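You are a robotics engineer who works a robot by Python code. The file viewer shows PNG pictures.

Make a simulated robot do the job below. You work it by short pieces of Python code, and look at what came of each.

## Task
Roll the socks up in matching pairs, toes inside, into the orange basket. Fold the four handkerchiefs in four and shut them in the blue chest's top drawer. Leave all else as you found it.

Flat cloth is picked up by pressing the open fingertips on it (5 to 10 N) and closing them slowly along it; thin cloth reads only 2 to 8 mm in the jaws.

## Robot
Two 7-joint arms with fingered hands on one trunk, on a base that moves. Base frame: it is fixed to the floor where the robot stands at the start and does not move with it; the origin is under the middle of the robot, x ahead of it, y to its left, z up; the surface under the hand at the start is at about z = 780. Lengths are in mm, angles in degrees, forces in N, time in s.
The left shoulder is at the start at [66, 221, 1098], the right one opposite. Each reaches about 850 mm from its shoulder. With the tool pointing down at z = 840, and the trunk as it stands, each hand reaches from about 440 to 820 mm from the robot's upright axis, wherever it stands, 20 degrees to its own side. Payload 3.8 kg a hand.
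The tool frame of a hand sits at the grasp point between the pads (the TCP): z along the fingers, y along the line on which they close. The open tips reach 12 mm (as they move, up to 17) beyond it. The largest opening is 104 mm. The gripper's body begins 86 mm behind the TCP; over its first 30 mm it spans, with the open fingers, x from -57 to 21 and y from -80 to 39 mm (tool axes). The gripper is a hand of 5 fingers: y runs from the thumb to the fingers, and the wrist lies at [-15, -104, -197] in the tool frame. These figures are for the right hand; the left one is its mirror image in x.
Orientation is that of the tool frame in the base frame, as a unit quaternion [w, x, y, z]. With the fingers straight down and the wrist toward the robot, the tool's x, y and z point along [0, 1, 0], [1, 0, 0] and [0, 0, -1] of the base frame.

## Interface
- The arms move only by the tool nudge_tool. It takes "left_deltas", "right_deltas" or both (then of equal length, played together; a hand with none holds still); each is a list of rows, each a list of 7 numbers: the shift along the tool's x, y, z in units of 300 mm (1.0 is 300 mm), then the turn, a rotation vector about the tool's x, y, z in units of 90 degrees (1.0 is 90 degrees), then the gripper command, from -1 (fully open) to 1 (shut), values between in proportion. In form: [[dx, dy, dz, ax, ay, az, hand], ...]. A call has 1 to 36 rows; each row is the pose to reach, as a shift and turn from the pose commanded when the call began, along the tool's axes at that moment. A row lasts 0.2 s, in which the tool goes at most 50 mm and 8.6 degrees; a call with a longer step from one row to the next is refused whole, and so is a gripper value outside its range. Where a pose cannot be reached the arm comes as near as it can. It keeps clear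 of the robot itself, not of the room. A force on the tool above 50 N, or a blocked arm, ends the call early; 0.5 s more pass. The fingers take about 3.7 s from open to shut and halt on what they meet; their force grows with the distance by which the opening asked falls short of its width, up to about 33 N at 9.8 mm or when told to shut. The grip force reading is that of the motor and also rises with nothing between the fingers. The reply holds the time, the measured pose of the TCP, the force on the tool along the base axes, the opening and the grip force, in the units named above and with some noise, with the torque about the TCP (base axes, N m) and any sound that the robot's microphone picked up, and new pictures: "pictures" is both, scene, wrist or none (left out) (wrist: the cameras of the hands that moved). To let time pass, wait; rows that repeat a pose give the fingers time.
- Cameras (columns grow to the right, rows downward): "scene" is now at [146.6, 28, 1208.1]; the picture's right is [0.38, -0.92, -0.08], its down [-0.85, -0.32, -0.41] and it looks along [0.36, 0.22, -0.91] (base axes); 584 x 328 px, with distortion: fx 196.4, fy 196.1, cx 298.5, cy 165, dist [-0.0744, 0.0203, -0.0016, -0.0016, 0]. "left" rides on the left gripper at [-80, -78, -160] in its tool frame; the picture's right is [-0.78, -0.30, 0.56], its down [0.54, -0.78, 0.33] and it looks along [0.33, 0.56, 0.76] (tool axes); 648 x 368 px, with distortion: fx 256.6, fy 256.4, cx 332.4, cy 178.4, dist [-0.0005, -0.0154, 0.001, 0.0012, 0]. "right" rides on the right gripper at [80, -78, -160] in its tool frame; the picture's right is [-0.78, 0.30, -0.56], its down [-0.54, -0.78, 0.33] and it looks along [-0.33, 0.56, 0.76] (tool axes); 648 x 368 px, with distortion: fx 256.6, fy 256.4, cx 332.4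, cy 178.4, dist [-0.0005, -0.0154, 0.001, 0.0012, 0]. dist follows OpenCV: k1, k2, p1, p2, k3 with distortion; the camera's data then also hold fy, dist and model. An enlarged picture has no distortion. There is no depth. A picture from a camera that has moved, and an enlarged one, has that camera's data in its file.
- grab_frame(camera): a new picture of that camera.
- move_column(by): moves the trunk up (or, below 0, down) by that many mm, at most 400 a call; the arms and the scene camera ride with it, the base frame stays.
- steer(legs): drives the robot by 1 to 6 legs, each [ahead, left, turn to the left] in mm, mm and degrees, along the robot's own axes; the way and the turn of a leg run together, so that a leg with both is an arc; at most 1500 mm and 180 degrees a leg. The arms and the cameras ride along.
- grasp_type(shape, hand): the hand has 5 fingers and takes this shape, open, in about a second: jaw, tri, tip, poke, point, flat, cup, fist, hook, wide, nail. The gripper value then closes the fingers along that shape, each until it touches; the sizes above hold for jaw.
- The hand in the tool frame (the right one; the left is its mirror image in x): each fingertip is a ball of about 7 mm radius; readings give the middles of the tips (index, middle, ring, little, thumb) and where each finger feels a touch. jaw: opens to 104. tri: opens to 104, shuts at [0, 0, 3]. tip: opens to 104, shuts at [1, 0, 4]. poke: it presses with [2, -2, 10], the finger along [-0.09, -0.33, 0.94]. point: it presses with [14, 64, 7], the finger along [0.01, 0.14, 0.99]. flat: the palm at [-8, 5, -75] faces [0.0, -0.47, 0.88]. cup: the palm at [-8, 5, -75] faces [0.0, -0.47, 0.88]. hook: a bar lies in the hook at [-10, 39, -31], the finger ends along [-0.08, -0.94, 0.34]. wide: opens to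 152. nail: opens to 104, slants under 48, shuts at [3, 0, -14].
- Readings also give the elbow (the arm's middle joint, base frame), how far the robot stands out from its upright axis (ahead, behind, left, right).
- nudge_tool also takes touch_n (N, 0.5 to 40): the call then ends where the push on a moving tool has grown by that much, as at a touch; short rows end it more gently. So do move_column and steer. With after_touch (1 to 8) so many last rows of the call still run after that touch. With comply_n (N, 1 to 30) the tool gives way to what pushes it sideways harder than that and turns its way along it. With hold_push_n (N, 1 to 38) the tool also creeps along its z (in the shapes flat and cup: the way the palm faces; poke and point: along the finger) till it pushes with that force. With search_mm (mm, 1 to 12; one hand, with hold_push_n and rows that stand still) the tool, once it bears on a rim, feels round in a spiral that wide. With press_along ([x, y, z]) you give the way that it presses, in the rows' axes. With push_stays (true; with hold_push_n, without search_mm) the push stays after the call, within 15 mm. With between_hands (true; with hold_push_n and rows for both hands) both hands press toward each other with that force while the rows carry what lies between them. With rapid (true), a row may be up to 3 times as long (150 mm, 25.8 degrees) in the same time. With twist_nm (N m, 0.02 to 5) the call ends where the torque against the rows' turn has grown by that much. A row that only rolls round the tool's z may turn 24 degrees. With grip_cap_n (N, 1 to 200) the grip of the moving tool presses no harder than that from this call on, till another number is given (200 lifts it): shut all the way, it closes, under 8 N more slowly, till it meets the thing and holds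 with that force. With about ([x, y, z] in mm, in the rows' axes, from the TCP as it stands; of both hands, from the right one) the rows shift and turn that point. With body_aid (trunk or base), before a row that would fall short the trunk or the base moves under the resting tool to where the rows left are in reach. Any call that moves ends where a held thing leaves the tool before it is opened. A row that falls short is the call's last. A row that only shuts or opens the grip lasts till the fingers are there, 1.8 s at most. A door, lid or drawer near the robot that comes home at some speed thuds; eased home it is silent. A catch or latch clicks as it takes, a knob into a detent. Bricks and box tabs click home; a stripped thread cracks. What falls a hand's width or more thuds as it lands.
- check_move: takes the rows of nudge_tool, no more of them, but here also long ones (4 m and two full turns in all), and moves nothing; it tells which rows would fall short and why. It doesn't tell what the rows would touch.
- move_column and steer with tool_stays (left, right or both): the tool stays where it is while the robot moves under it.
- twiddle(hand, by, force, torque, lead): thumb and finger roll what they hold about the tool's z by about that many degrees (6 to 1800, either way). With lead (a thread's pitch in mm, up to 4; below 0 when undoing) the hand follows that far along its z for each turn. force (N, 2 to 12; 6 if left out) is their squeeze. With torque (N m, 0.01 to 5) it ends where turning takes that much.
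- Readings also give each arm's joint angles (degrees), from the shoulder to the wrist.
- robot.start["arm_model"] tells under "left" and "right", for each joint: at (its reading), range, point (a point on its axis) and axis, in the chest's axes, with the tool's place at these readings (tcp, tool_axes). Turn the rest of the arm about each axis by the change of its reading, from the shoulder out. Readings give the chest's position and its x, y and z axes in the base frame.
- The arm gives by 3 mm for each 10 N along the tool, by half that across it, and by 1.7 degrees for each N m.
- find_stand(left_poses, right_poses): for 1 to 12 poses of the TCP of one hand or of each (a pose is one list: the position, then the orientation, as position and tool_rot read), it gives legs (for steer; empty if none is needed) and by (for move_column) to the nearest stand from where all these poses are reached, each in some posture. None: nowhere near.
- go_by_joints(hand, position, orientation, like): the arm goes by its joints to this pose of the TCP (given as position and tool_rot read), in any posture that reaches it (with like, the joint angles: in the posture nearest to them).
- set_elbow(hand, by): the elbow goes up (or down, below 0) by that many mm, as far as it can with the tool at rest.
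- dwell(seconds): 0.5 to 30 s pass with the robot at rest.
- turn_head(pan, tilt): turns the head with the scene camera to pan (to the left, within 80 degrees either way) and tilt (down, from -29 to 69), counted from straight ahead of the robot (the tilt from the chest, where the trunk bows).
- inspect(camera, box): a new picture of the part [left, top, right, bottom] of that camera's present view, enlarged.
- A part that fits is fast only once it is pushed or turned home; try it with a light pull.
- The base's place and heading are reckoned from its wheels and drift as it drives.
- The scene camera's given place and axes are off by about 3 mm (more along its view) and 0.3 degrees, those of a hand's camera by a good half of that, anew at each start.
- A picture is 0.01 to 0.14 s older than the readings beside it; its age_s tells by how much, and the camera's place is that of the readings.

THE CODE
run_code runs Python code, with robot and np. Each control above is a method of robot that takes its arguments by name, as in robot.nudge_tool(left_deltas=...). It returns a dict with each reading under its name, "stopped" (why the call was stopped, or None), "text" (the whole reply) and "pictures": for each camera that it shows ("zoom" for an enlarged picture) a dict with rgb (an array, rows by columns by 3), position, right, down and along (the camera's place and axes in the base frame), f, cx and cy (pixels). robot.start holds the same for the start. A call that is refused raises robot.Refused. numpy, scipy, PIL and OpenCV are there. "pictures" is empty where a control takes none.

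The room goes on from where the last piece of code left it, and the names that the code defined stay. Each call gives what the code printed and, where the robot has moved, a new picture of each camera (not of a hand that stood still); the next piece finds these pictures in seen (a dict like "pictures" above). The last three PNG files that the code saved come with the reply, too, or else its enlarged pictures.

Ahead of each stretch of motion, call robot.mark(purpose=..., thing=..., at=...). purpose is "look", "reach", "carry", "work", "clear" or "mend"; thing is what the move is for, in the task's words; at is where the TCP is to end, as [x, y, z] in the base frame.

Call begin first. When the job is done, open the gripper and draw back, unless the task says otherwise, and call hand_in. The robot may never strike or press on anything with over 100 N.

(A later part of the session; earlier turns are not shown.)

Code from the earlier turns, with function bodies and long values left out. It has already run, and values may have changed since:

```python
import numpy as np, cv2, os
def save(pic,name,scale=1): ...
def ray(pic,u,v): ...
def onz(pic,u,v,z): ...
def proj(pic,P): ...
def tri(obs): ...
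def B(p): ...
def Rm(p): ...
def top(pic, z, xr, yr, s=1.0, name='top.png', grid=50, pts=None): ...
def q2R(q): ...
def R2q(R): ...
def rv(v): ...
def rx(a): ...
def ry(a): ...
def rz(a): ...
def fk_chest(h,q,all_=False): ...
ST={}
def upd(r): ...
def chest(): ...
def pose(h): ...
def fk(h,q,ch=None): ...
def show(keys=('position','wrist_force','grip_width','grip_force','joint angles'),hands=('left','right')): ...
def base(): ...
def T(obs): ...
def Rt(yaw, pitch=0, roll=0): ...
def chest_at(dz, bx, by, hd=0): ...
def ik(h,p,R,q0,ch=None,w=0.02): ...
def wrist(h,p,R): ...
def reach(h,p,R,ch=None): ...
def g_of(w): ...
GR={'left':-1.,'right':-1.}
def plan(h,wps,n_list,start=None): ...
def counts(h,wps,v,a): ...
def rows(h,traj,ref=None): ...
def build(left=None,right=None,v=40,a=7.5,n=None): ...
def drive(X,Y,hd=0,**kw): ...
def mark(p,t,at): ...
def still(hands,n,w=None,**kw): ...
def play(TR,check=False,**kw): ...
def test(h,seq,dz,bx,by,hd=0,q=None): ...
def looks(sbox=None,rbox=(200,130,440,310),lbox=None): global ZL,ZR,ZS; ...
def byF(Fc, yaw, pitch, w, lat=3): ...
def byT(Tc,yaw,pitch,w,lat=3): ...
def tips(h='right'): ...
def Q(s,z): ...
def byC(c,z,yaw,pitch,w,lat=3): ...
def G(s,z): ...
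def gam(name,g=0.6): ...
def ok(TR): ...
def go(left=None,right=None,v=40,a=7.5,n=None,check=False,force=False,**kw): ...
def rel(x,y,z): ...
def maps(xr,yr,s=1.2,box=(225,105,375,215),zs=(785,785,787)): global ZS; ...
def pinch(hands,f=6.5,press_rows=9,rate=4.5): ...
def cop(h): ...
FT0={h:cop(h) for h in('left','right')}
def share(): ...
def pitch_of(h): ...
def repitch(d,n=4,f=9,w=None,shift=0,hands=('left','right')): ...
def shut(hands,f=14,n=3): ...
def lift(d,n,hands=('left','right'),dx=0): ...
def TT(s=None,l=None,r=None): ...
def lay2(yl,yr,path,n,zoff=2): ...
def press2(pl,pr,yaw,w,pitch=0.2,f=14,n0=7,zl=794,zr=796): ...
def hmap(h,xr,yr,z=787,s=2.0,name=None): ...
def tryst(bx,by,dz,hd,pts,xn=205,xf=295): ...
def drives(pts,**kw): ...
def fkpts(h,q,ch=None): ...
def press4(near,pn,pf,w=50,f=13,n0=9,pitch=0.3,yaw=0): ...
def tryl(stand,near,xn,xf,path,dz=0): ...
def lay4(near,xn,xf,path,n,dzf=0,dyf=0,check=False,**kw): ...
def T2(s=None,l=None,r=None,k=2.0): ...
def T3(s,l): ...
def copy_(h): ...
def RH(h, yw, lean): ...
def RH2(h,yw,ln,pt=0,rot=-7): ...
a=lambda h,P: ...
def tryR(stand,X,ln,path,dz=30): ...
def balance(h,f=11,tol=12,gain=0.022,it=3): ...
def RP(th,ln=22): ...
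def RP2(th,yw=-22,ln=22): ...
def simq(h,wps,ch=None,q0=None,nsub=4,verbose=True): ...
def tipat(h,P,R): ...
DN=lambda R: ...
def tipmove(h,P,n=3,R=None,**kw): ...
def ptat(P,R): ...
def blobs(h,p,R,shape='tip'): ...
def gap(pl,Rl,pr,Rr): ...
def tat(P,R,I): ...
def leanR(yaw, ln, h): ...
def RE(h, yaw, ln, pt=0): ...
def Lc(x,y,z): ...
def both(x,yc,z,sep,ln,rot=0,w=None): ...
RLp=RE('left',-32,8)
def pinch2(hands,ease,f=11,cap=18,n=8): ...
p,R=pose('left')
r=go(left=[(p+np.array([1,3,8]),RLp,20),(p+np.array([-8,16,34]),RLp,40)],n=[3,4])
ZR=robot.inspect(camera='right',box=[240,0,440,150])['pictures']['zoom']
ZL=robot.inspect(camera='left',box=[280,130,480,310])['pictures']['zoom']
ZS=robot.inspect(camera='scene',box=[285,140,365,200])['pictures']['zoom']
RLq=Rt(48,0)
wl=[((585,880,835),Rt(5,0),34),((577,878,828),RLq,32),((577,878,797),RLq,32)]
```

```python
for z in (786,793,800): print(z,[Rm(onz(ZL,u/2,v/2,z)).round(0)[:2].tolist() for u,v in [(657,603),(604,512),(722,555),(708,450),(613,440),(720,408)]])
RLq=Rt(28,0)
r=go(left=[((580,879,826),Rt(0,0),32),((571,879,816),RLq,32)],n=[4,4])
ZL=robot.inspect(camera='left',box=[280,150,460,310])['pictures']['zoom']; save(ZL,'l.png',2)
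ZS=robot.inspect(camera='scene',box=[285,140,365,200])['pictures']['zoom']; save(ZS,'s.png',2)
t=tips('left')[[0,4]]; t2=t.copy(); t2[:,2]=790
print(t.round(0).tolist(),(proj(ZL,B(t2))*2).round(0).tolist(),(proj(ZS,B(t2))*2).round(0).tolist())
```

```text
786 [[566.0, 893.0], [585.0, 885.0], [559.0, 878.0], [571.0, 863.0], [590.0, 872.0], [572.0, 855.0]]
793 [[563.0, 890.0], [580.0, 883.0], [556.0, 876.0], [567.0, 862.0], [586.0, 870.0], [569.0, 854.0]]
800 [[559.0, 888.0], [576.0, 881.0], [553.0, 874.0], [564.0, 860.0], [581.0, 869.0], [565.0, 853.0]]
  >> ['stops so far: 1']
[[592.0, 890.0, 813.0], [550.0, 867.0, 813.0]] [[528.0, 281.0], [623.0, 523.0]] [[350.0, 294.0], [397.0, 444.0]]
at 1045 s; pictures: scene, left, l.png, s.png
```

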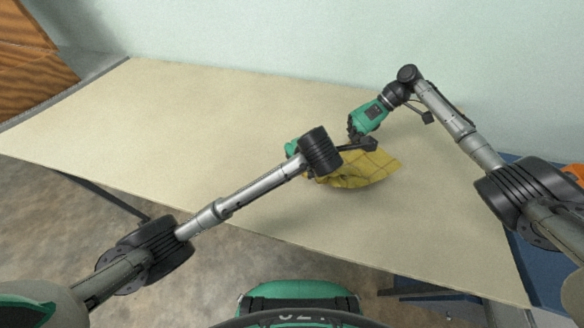

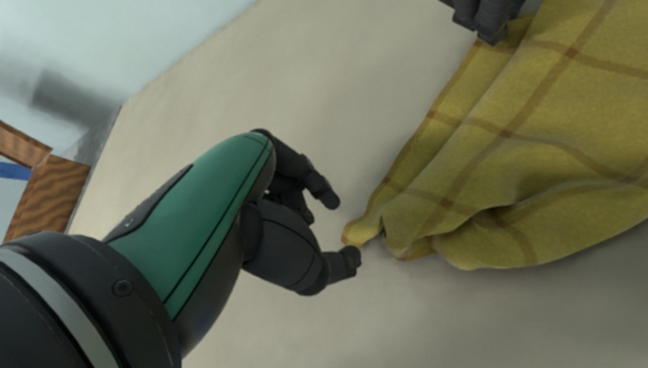

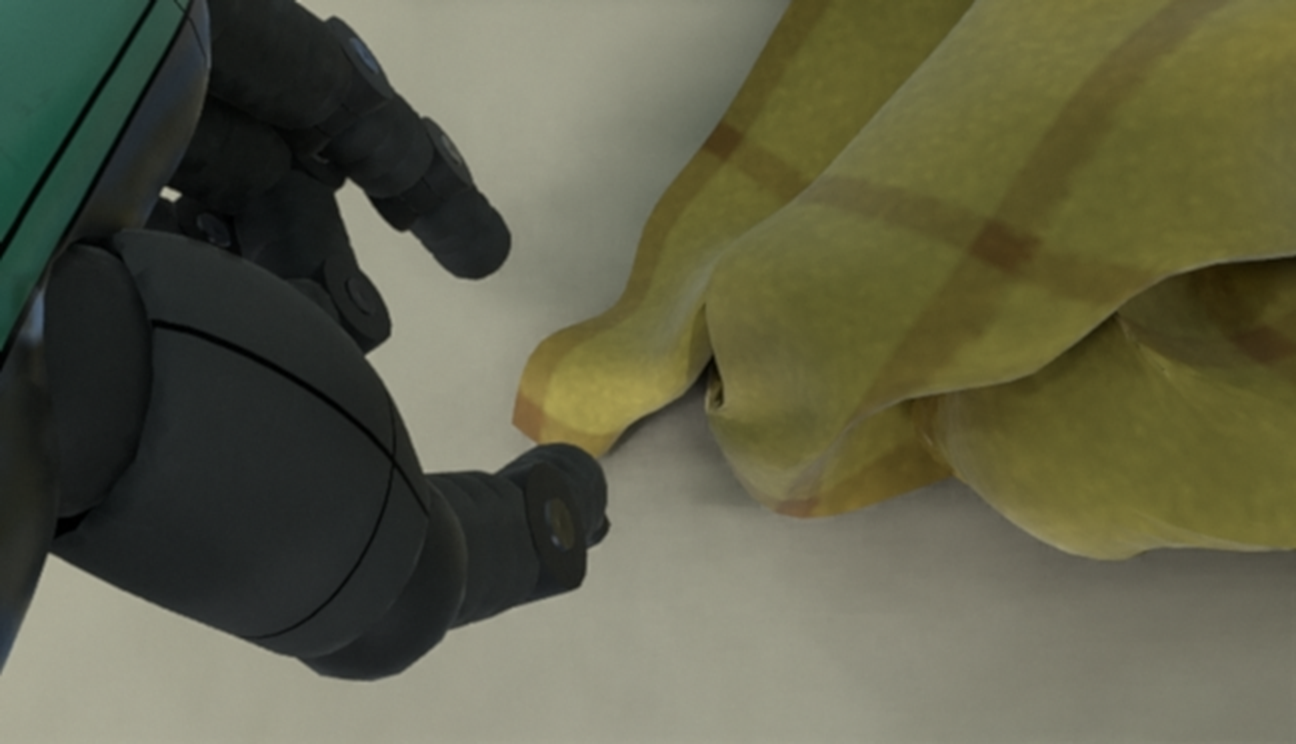

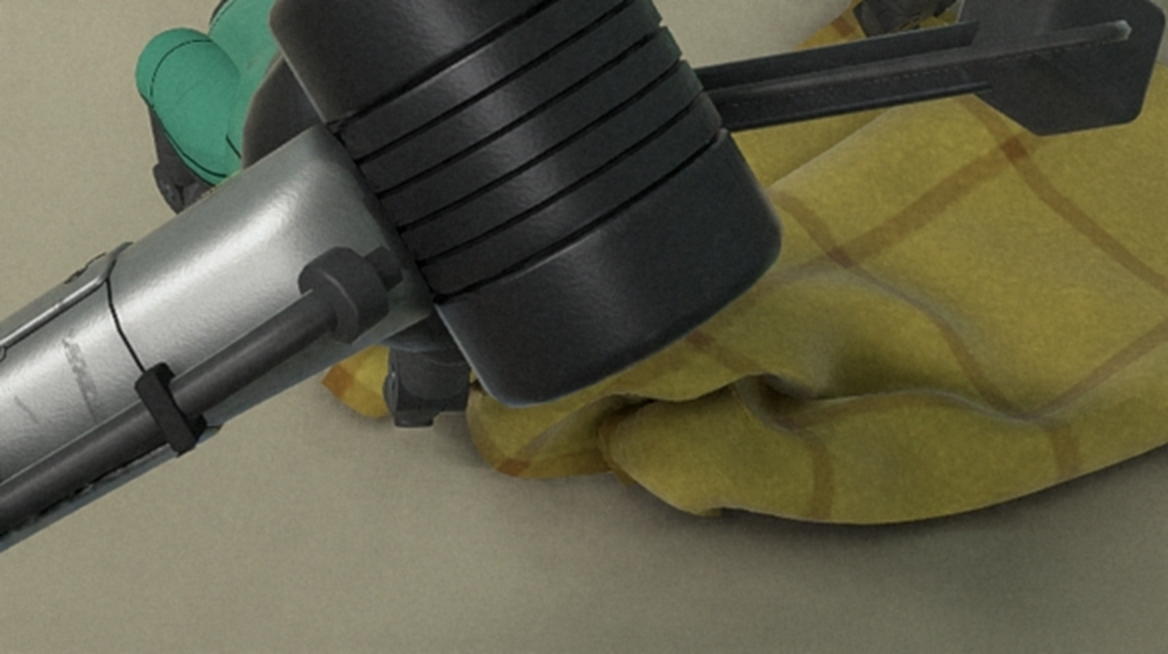

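```python
FT0['left']=cop('left')
r=go(left=[((573,874.5,804),RLq,None),((573,874.5,794.5),RLq,None)],n=[2,2])
print(np.round(copy_('left'),1),tips('left')[[0,4]].round(1).tolist())
ZL=robot.inspect(camera='left',box=[280,150,460,310])['pictures']['zoom']; save(ZL,'l0.png',1.5)
r=pinch2(['left'],0,f=2.5,cap=15,n=7); print(r['stopped'],ST['left_fingertips'])
ZL=robot.inspect(camera='left',box=[280,150,460,310])['pictures']['zoom']; save(ZL,'l.png',1.5)
```

```text
>> ['stops so far: 1']
[  0.  -14.1] [[593.5, 885.0, 792.3], [551.5, 861.9, 792.2]]
  >> ['left_touch: [[-3.8, 7.4, 11.1], -, -, -, [-3.7, -9.1, 10.6]]', 'stops so far: 1']
left 7.4 15.2 [  2.4 -15. ] [573.  873.7 793.1]
None [[-1.9, 5.9, 2.4], [7.7, -3.7, -57.5], [25.2, -5.0, -66.0], [37.4, -6.5, -69.9], [-1.0, -6.6, 2.1]]
at 1049 s; pictures: scene, left, l0.png, l.png
```

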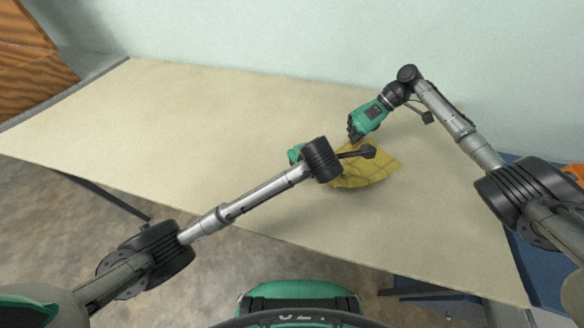

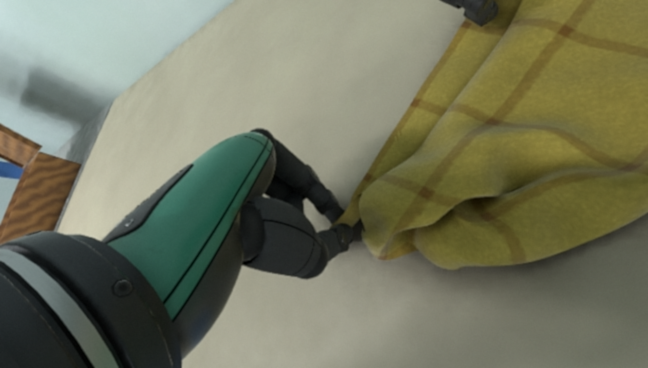

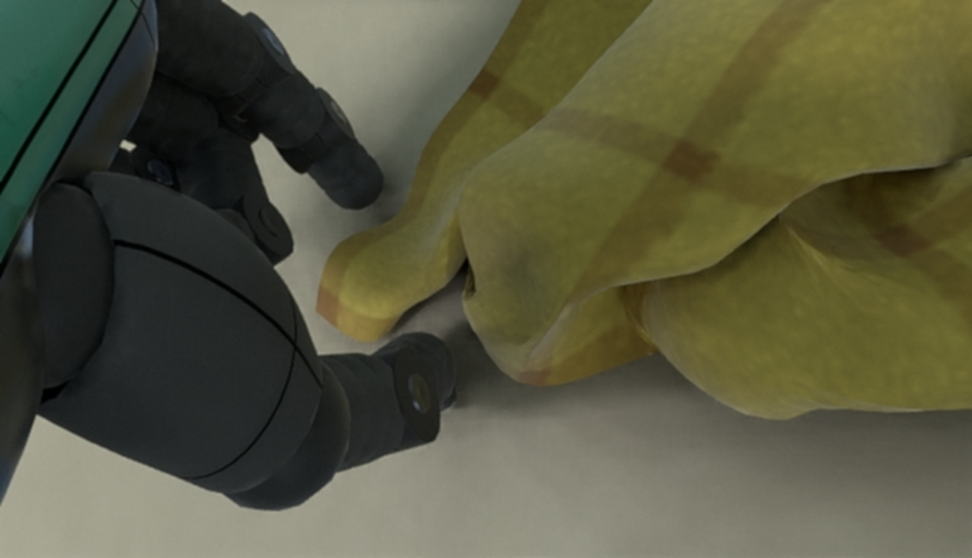

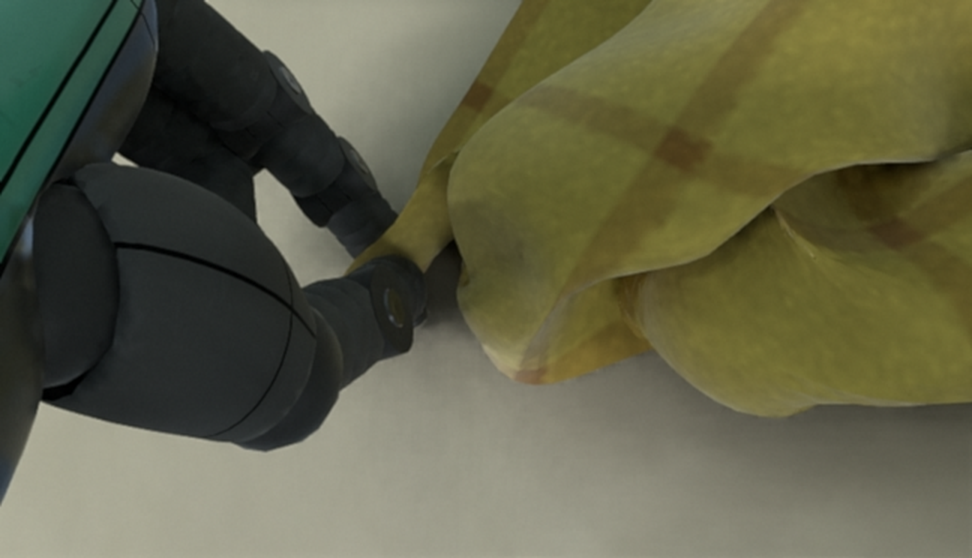

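```python
BX,BY,HD=132.6,779.9,15.0
def LN(ln,az): return rz(az)@ry(-ln)@rz(-az)
def hem(x,y,z,rot,lnl,lnr,yl,sep=186,w=None,dz=2):
    az=HD+rot; c=Lc(x,y,z); d=rz(az)@np.array([0,sep/2,0.])
    return (c+d,LN(lnl,az)@Rt(az+yl),w),(c-d+np.array([0,0,dz]),LN(lnr,az)@Rt(az+88),w)
c0=(pose('left')[0]+pose('right')[0])/2; print(rz(-HD)@(c0-np.array([BX,BY,0])))
seq=[hem(520,-85,850,36,4,16,-28),hem(570,-50,950,18,22,28,-36),hem(615,-15,1025,6,34,38,-42),hem(635,0,1070,0,38,42,-45)]
wl=[s_[0] for s_ in seq]; wr=[s_[1] for s_ in seq]
simq('left',wl); simq('right',wr); print([gap(a_[0],a_[1],b_[0],b_[1])[0] for a_,b_ in seq])
GR['left']=1.0;GR['right']=1.0
mark('work','yellow handkerchief: lift it to hang flat',wr[-1][0])
r=go(left=wl,right=wr,n=[3,5,4,3]); show()
s=robot.grab_frame(camera='scene')['pictures']['scene']
ZS=robot.inspect(camera='scene',box=[190,20,410,190])['pictures']['zoom']; save(ZS,'s.png',2)
ZL=robot.grab_frame(camera='left')['pictures']['left']; save(ZL,'l.png',2)
ZR=robot.grab_frame(camera='right')['pictures']['right']; save(ZR,'r.png',2)
```

```text
[508.8 -96.  794.4]
left [585. 891. 850.] err 0.0 0.0 q [  45.   12.  -57.  113.   -0. -106.   62.] elbow [ 293. 1092.  904.] wrist [ 474.  853. 1041.]
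left [645. 957. 950.] err 0.0 0.0 q [ 56.  26. -51. 119.  12. -87.  36.] elbow [ 299. 1168.  956.] wrist [ 485.  940. 1105.]
left [ 697. 1011. 1025.] err 0.0 0.0 q [ 62.  36. -44. 114.  29. -66.  13.] elbow [ 288. 1212.  997.] wrist [ 513. 1027. 1151.]
left [ 722. 1034. 1070.] err 0.0 0.0 q [ 68.  38. -42. 107.  43. -59.  -3.] elbow [ 293. 1223. 1022.] wrist [ 535. 1071. 1187.]
right [729. 774. 852.] err 0.0 0.0 q [  65.   30.  -42.   64.   91.  -96. -105.] elbow [ 498.  516. 1003.] wrist [ 783.  674. 1045.]
right [747. 801. 952.] err 0.0 0.0 q [ 64.  36. -35.  84.  88. -82. -84.] elbow [ 490.  486. 1007.] wrist [ 735.  668. 1131.]
right [ 764.  838. 1027.] err 0.0 0.0 q [ 68.  34. -35.  92.  76. -74. -68.] elbow [ 500.  496. 1021.] wrist [ 696.  700. 1189.]
right [ 770.  854. 1072.] err 0.0 0.0 q [ 73.  32. -36.  94.  69. -73. -60.] elbow [ 511.  510. 1037.] wrist [ 678.  721. 1226.]
[(np.float64(90.0), 10, 10), (np.float64(81.0), 10, 10), (np.float64(75.0), 10, 10), (np.float64(72.0), 10, 10)]
  >> ['stops so far: 1']
t 1052.2 stopped None base [132.6 779.9  15. ] chest [ 146.   784.4 1136.5] tilt 9.2 travel [-210.0, 247.0]
left [ 721.2 1035.7 1069.8] z [0.6, 0.16, -0.79] y [0.72, -0.53, 0.44] F [-0.1 -0.4  0.6] w 7.2 gf 14.6 q [67.4, 38.3, -41.6, 107.3, 43.1, -58.5, -2.0]
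right [ 770.6  854.6 1069.7] z [0.65, 0.17, -0.74] y [-0.24, 0.97, 0.02] F [-0.1  0.9  0.1] w 6.4 gf 7.8 q [72.7, 32.1, -36.4, 93.6, 69.3, -72.9, -59.7]
at 1053 s; pictures: scene, right, left, s.png, l.png, r.png
```

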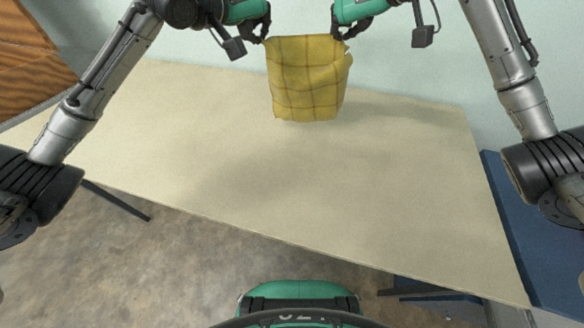

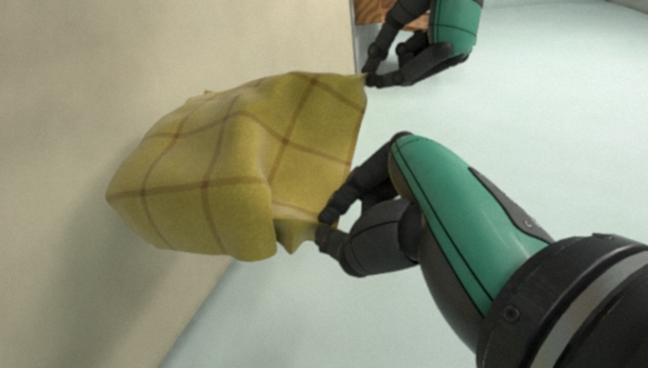

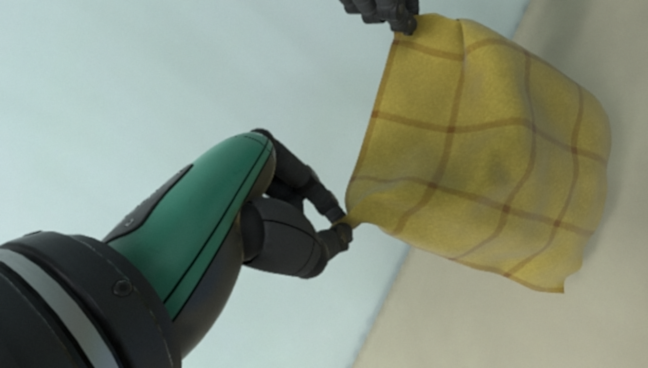

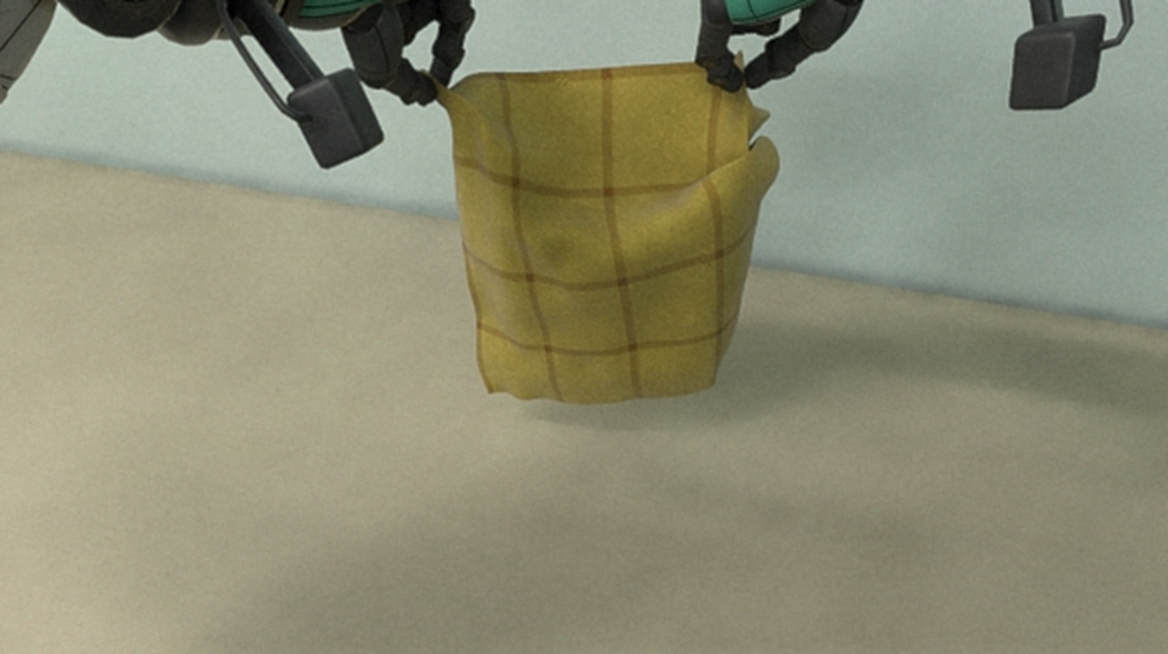

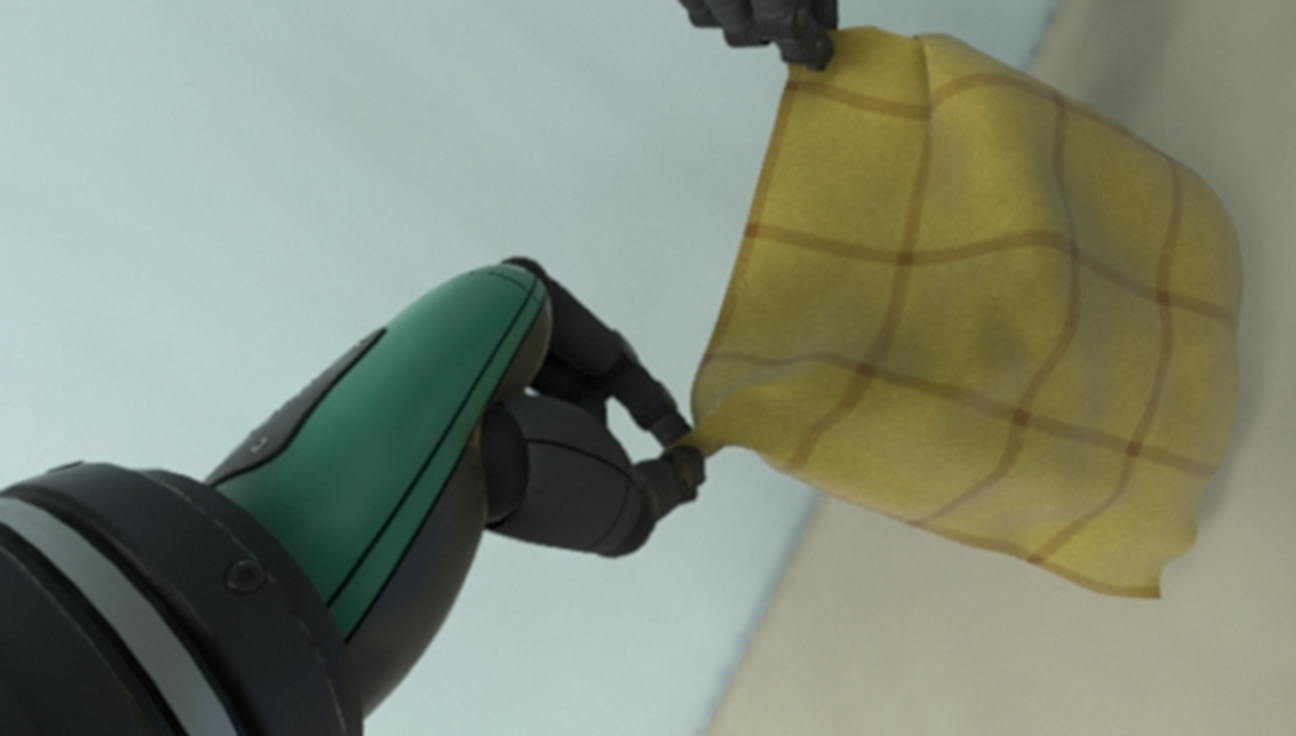

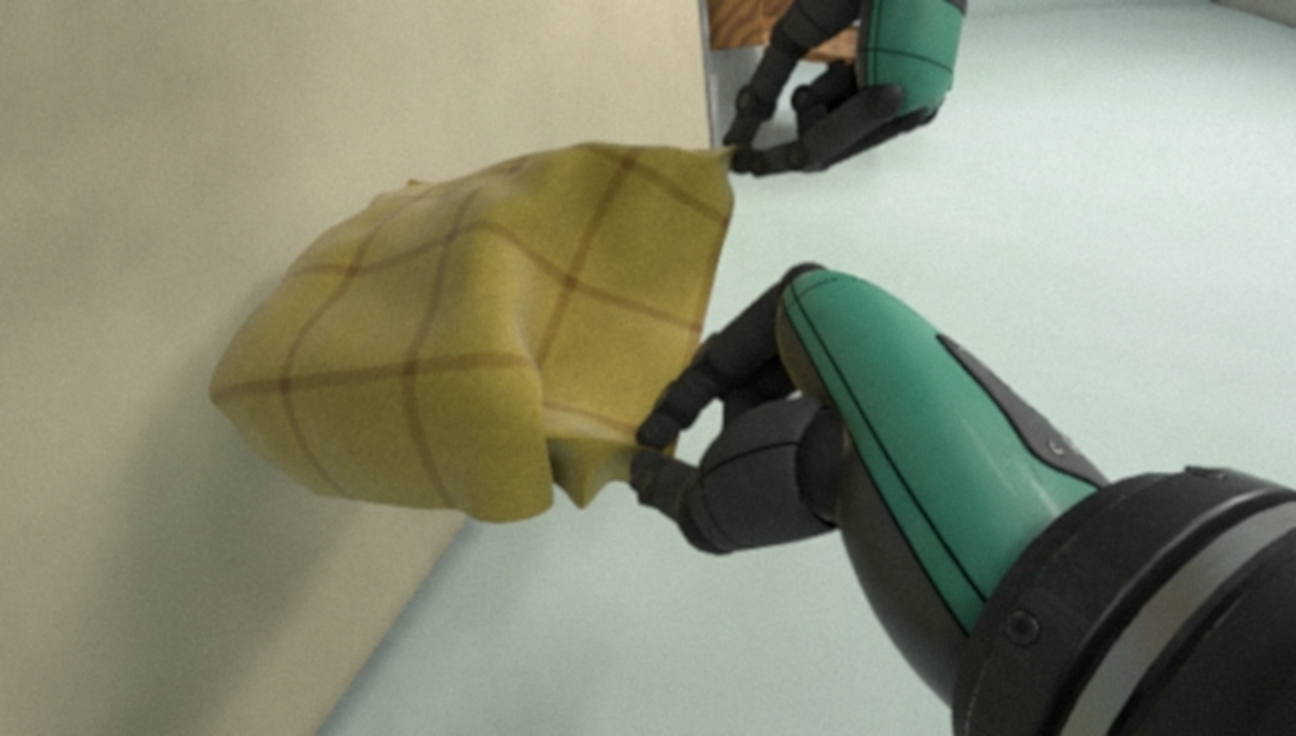

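```python
def loc(p): 
    p=np.array(p,float); return (rz(-HD)@(p-np.array([BX,BY,0]))).round(0)
for nm,s_,l_,r_ in [('40',(488,393),(1160,598),(410,181)),('11',(516,182),(866,371),(628,161)),('12',(609,191),(905,258),(570,282)),('21',(530,278),(1020,417),None),('22',(622,282),(1073,250),(451,238)),('23',(720,254),(1058,97),(410,368)),('31',(548,348),(1134,448),None),('32',(632,347),(1163,297),(353,271)),('33',(722,333),(1174,163),(287,384)),('42',(638,398),(1234,324),(290,272)),('43',(714,385),None,(212,390)),('02',(606,70),(748,229),(700,329)),('30',(478,324),(1036,562),None)]:
    p,e=T2(s_,l_,r_); print(nm,loc(p),e)
print(loc(pose('left')[0]),loc(pose('right')[0]))
```

```text
40 [630.  80. 829.] [0.6, 4.9, 4.4]
11 [ 603.   42. 1025.] [2.2, 1.8, 1.5]
12 [ 630.  -16. 1006.] [2.3, 1.7, 1.2]
21 [604.  36. 958.] [0.7, 0.7]
22 [592. -28. 963.] [0.9, 0.6, 0.5]
23 [601. -93. 979.] [1.6, 0.9, 1.0]
31 [607.  26. 895.] [1.5, 1.5]
32 [604. -39. 900.] [1.0, 1.1, 1.5]
33 [ 607. -105.  909.] [3.8, 4.6, 3.6]
42 [602. -44. 855.] [4.9, 0.4, 5.1]
43 [ 616. -110.  854.] [2.1, 2.1]
02 [ 662.  -13. 1065.] [2.4, 1.6, 1.1]
30 [633.  83. 898.] [1.5, 1.5]
[ 635.   95. 1070.] [ 636.  -93. 1070.]
at 1053 s; pictures: none, as the robot has not moved
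```

```python
seq=[hem(625,0,1020,0,38,42,-45,187),hem(585,0,978,0,38,42,-45,187),hem(525,0,945,0,38,42,-45,187),hem(470,0,928,0,38,42,-45,187)]
wl=[s_[0] for s_ in seq]; wr=[s_[1] for s_ in seq]
simq('left',wl); simq('right',wr)
mark('work','yellow handkerchief: first fold',wr[-1][0])
r=go(left=wl,right=wr,n=[3,3,4,4]); show()
ZS=robot.inspect(camera='scene',box=[200,60,400,220])['pictures']['zoom']; save(ZS,'s.png',2)
ZL=robot.grab_frame(camera='left')['pictures']['left']; save(ZL,'l.png',2)
ZR=robot.grab_frame(camera='right')['pictures']['right']; save(ZR,'r.png',2)
```

```text
left [ 712. 1032. 1020.] err 0.0 0.0 q [ 61.  40. -43. 110.  38. -54.  -0.] elbow [ 270. 1228. 1000.] wrist [ 525. 1069. 1136.]
left [ 673. 1022.  978.] err 0.0 0.0 q [ 51.  45. -42. 119.  31. -52.   6.] elbow [ 233. 1237.  981.] wrist [ 486. 1059. 1094.]
left [ 616. 1006.  945.] err 0.0 0.0 q [ 40.  51. -41. 131.  22. -51.  13.] elbow [ 186. 1247.  971.] wrist [ 428. 1043. 1061.]
left [562. 992. 928.] err 0.0 0.0 q [ 30.  56. -39. 141.  14. -52.  19.] elbow [ 146. 1254.  972.] wrist [ 375. 1029. 1044.]
right [ 761.  851. 1022.] err 0.0 0.0 q [ 65.  35. -37.  99.  67. -68. -59.] elbow [ 495.  492. 1011.] wrist [ 668.  718. 1176.]
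right [722. 841. 980.] err 0.0 0.0 q [ 56.  40. -36. 109.  65. -64. -56.] elbow [469. 460. 988.] wrist [ 630.  708. 1134.]
right [664. 825. 947.] err 0.0 0.0 q [ 45.  48. -35. 123.  60. -60. -49.] elbow [433. 421. 976.] wrist [ 572.  692. 1101.]
right [611. 811. 930.] err 0.0 0.0 q [ 36.  55. -33. 134.  56. -57. -43.] elbow [403. 388. 979.] wrist [ 519.  678. 1084.]
  >> ['stops so far: 1']
t 1056.6 stopped None base [132.6 779.9  15. ] chest [ 145.8  784.3 1136.5] tilt 9.2 travel [-210.0, 247.0]
left [562.  991.8 928.3] z [0.59, 0.16, -0.79] y [0.72, -0.54, 0.43] F [ 0.  -0.2  0.5] w 7.2 gf 15.2 q [30.5, 56.7, -39.8, 141.1, 14.0, -51.6, 19.9]
right [610.  812.3 930.7] z [0.65, 0.17, -0.74] y [-0.23, 0.97, 0.03] F [-0.2  0.6  0.6] w 6.4 gf 7.8 q [36.1, 54.6, -32.7, 134.6, 55.4, -56.8, -42.3]
at 1057 s; pictures: scene, right, left, s.png, l.png, r.png
```

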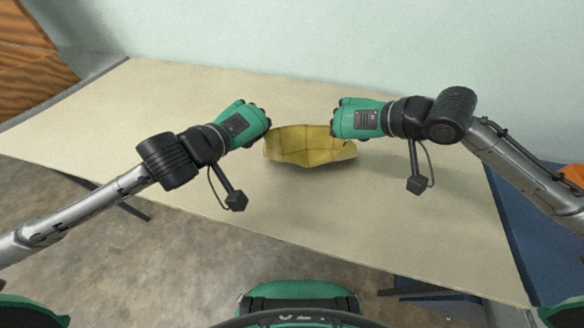

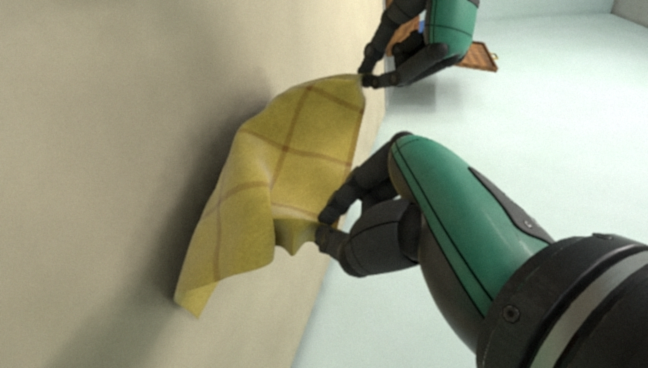

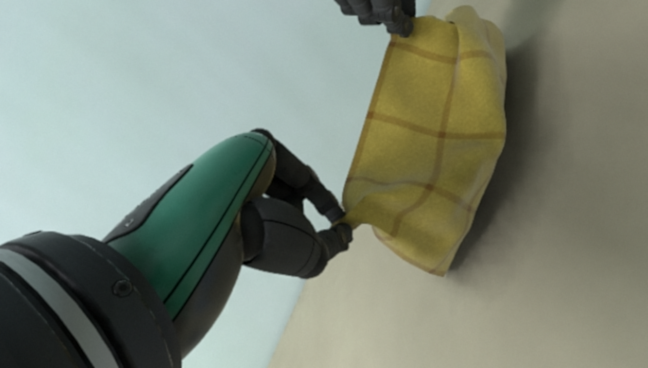

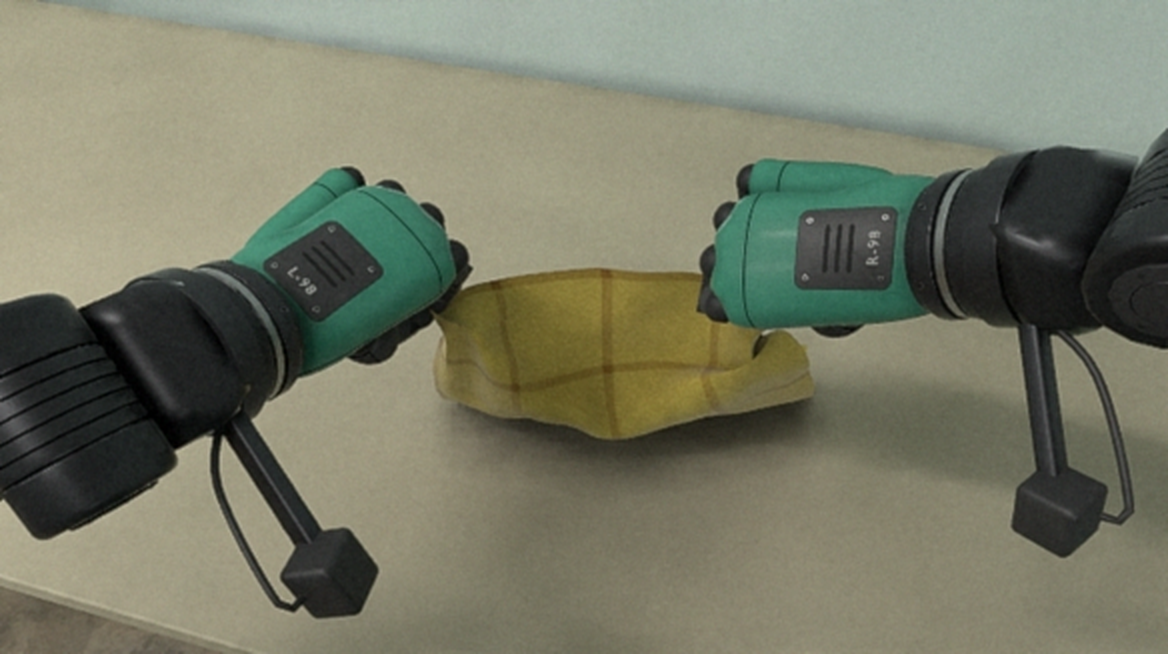

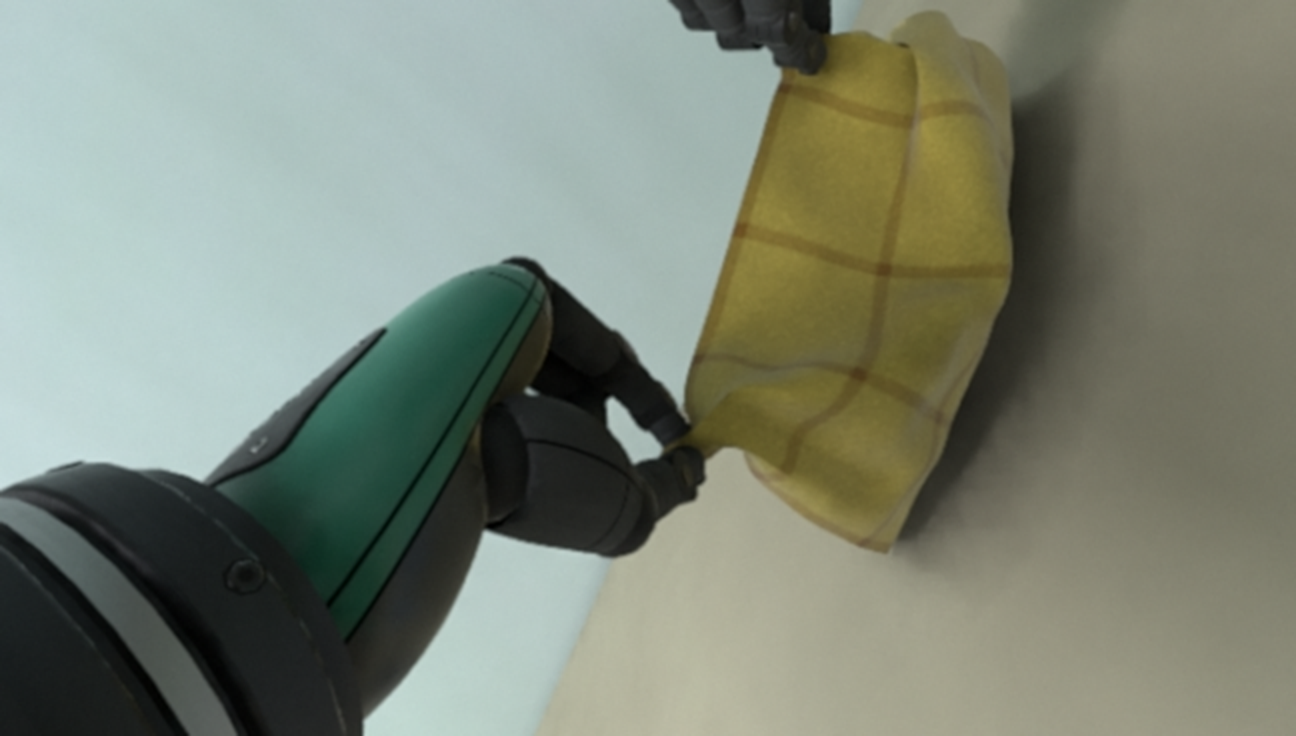

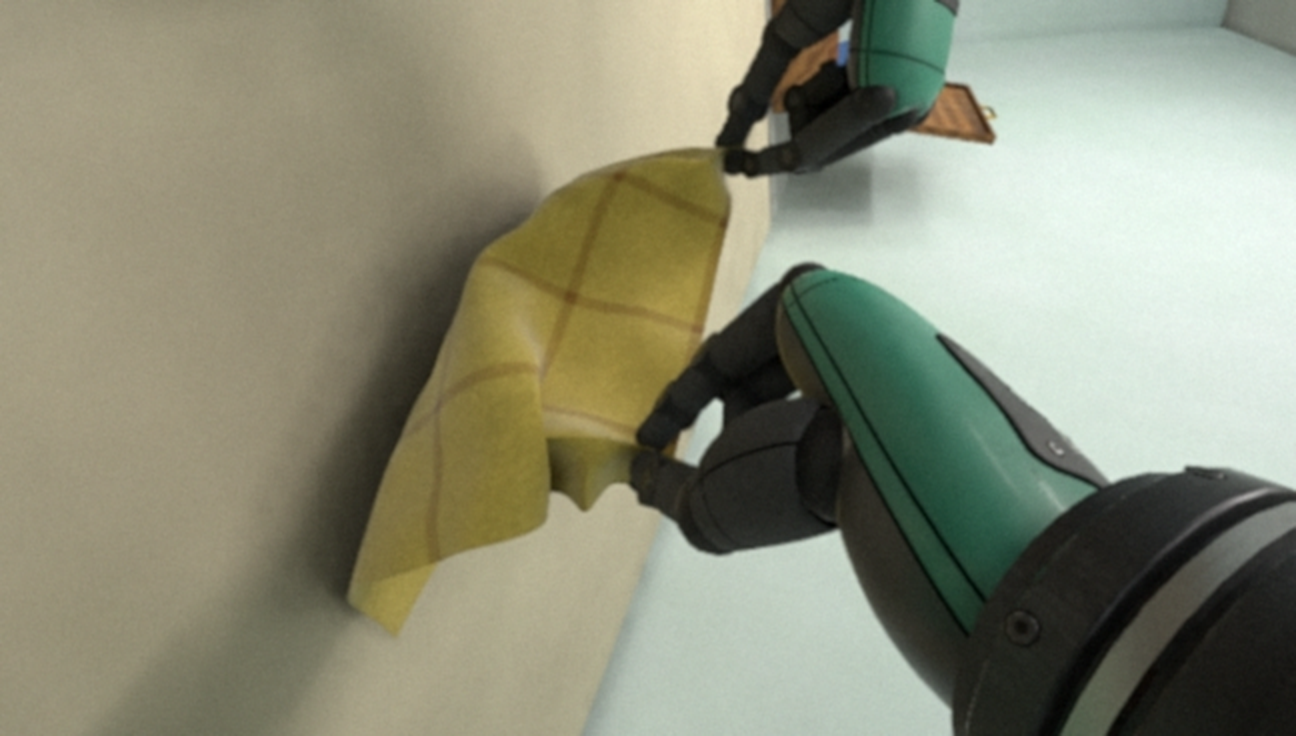

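```python
seq=[hem(450,0,885,0,38,42,-45,187),hem(418,0,842,0,38,42,-45,187),hem(378,0,808,0,38,42,-45,187)]
wl=[s_[0] for s_ in seq]; wr=[s_[1] for s_ in seq]
simq('left',wl); simq('right',wr)
go(left=wl,right=wr,n=[3,3,3],check=True);
```

```text
left [543. 987. 885.] err 0.0 0.0 q [ 21.  57. -41. 141.   2. -47.  24.] elbow [ 119. 1250.  965.] wrist [ 356. 1024. 1002.]
left [512. 978. 842.] err 0.0 0.0 q [ 10.  58. -42. 141. -12. -42.  29.] elbow [  86. 1242.  959.] wrist [ 325. 1016.  959.]
left [474. 968. 808.] err 0.0 0.0 q [ -2.  58. -41. 142. -27. -39.  36.] elbow [  51. 1233.  958.] wrist [ 286. 1005.  925.]
right [591. 806. 887.] err 0.0 0.0 q [ 28.  57. -34. 136.  49. -50. -42.] elbow [380. 373. 976.] wrist [ 499.  673. 1041.]
right [561. 798. 844.] err 0.0 0.0 q [ 18.  60. -35. 139.  40. -44. -40.] elbow [352. 357. 975.] wrist [468. 665. 998.]
right [522. 787. 810.] err 0.0 0.0 q [  6.  62. -35. 142.  28. -38. -36.] elbow [323. 343. 979.] wrist [430. 654. 964.]
9 rows: ['every row is in reach']
at 1057 s; pictures: scene
```

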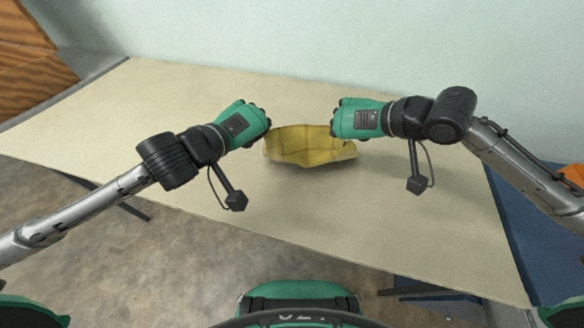

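```python
for h,w_ in (('left',wl[-1]),('right',wr[-1])): print(h,[(b_[0][2]-b_[1]).round() for b_ in blobs(h,w_[0],w_[1])])
mark('work','yellow handkerchief: lay it out flat',wr[-1][0])
r=go(left=wl[:2],right=wr[:2],n=[3,4]); show()
ZS=robot.inspect(camera='scene',box=[210,90,410,250])['pictures']['zoom']; save(ZS,'s.png',2)
ZL=robot.grab_frame(camera='left')['pictures']['left']; save(ZL,'l.png',2)
ZR=robot.grab_frame(camera='right')['pictures']['right']; save(ZR,'r.png',2)
```

```text
left [np.float64(835.0), np.float64(861.0), np.float64(871.0), np.float64(869.0), np.float64(866.0), np.float64(860.0), np.float64(865.0), np.float64(881.0), np.float64(833.0), np.float64(855.0), np.float64(837.0)]
right [np.float64(844.0), np.float64(875.0), np.float64(889.0), np.float64(909.0), np.float64(892.0), np.float64(872.0), np.float64(857.0), np.float64(880.0), np.float64(848.0), np.float64(833.0), np.float64(813.0)]
  >> ['stops so far: 1']
t 1058.8 stopped None base [132.6 779.9  15. ] chest [ 145.7  784.2 1136.5] tilt 9.2 travel [-210.0, 247.0]
left [512.3 978.  841.8] z [0.6, 0.16, -0.78] y [0.72, -0.54, 0.44] F [ 0.1 -0.6  0.5] w 7.2 gf 15.2 q [9.0, 57.6, -41.1, 141.4, -12.1, -42.1, 29.0]
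right [561.1 797.2 844.4] z [0.65, 0.17, -0.74] y [-0.23, 0.97, 0.02] F [-0.5  0.8  0.6] w 6.4 gf 8.2 q [18.0, 60.4, -35.6, 139.0, 39.5, -43.9, -39.3]
at 1059 s; pictures: scene, right, left, s.png, l.png, r.png
```

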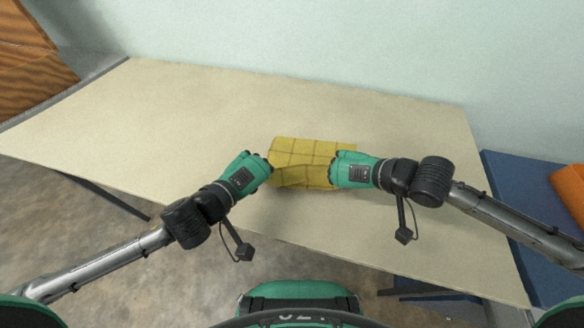

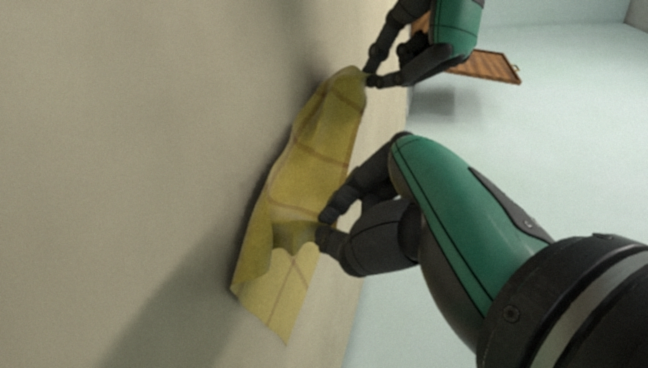

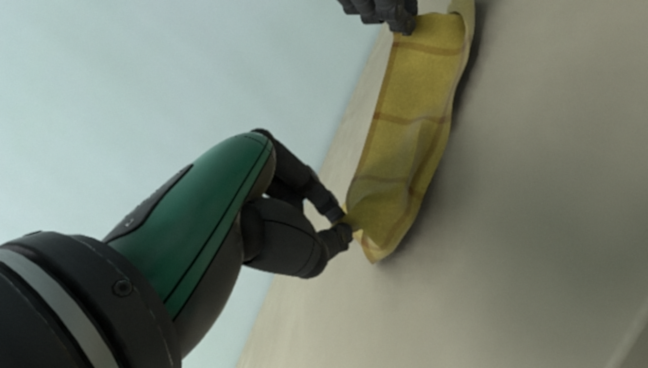

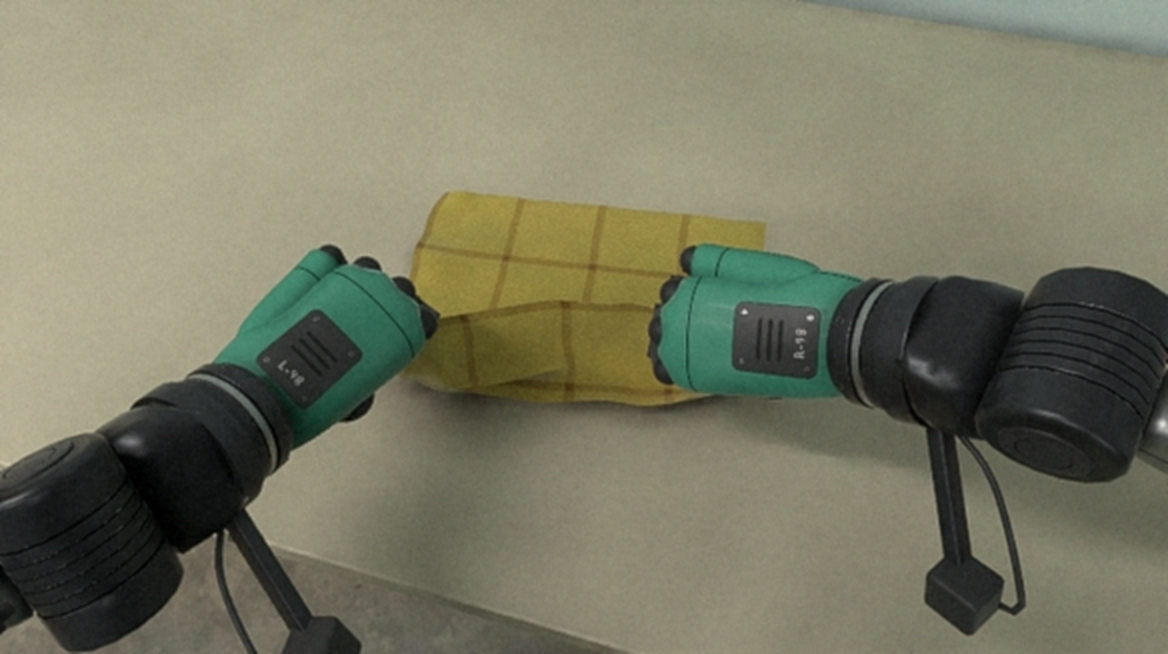

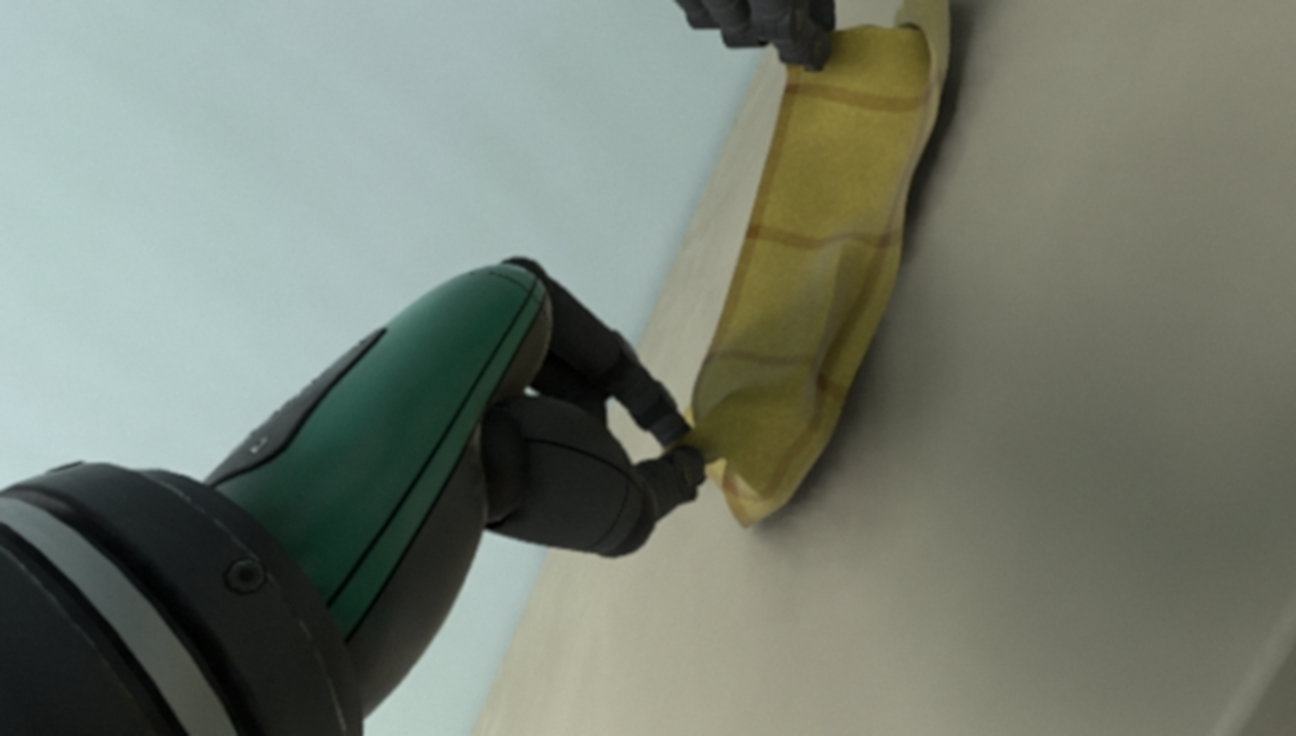

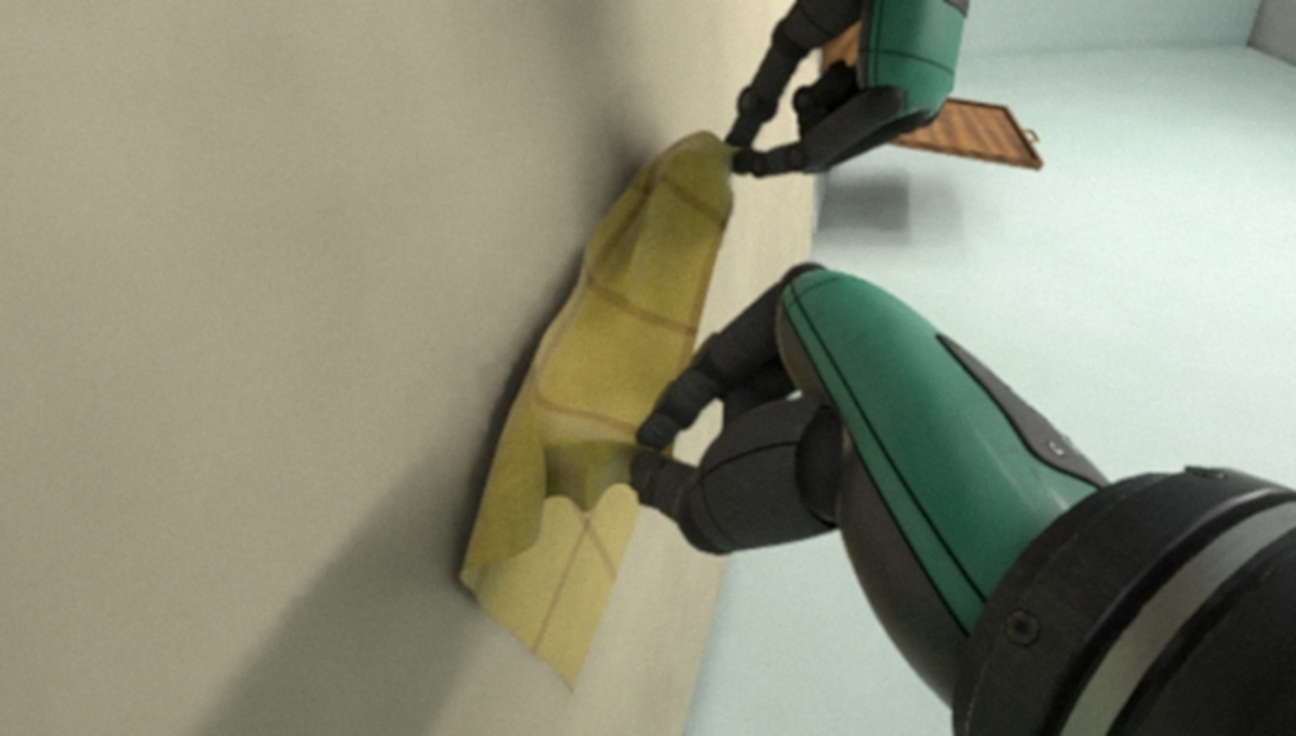

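```python
ZS=robot.inspect(camera='scene',box=[255,125,370,200])['pictures']['zoom']; save(ZS,'s.png',2)
ZR=robot.inspect(camera='right',box=[215,180,375,360])['pictures']['zoom']; save(ZR,'r.png',2)
ZL=robot.inspect(camera='left',box=[320,140,460,280])['pictures']['zoom']; save(ZL,'l.png',2)
```

```text
at 1059 s; pictures: s.png, r.png, l.png
```

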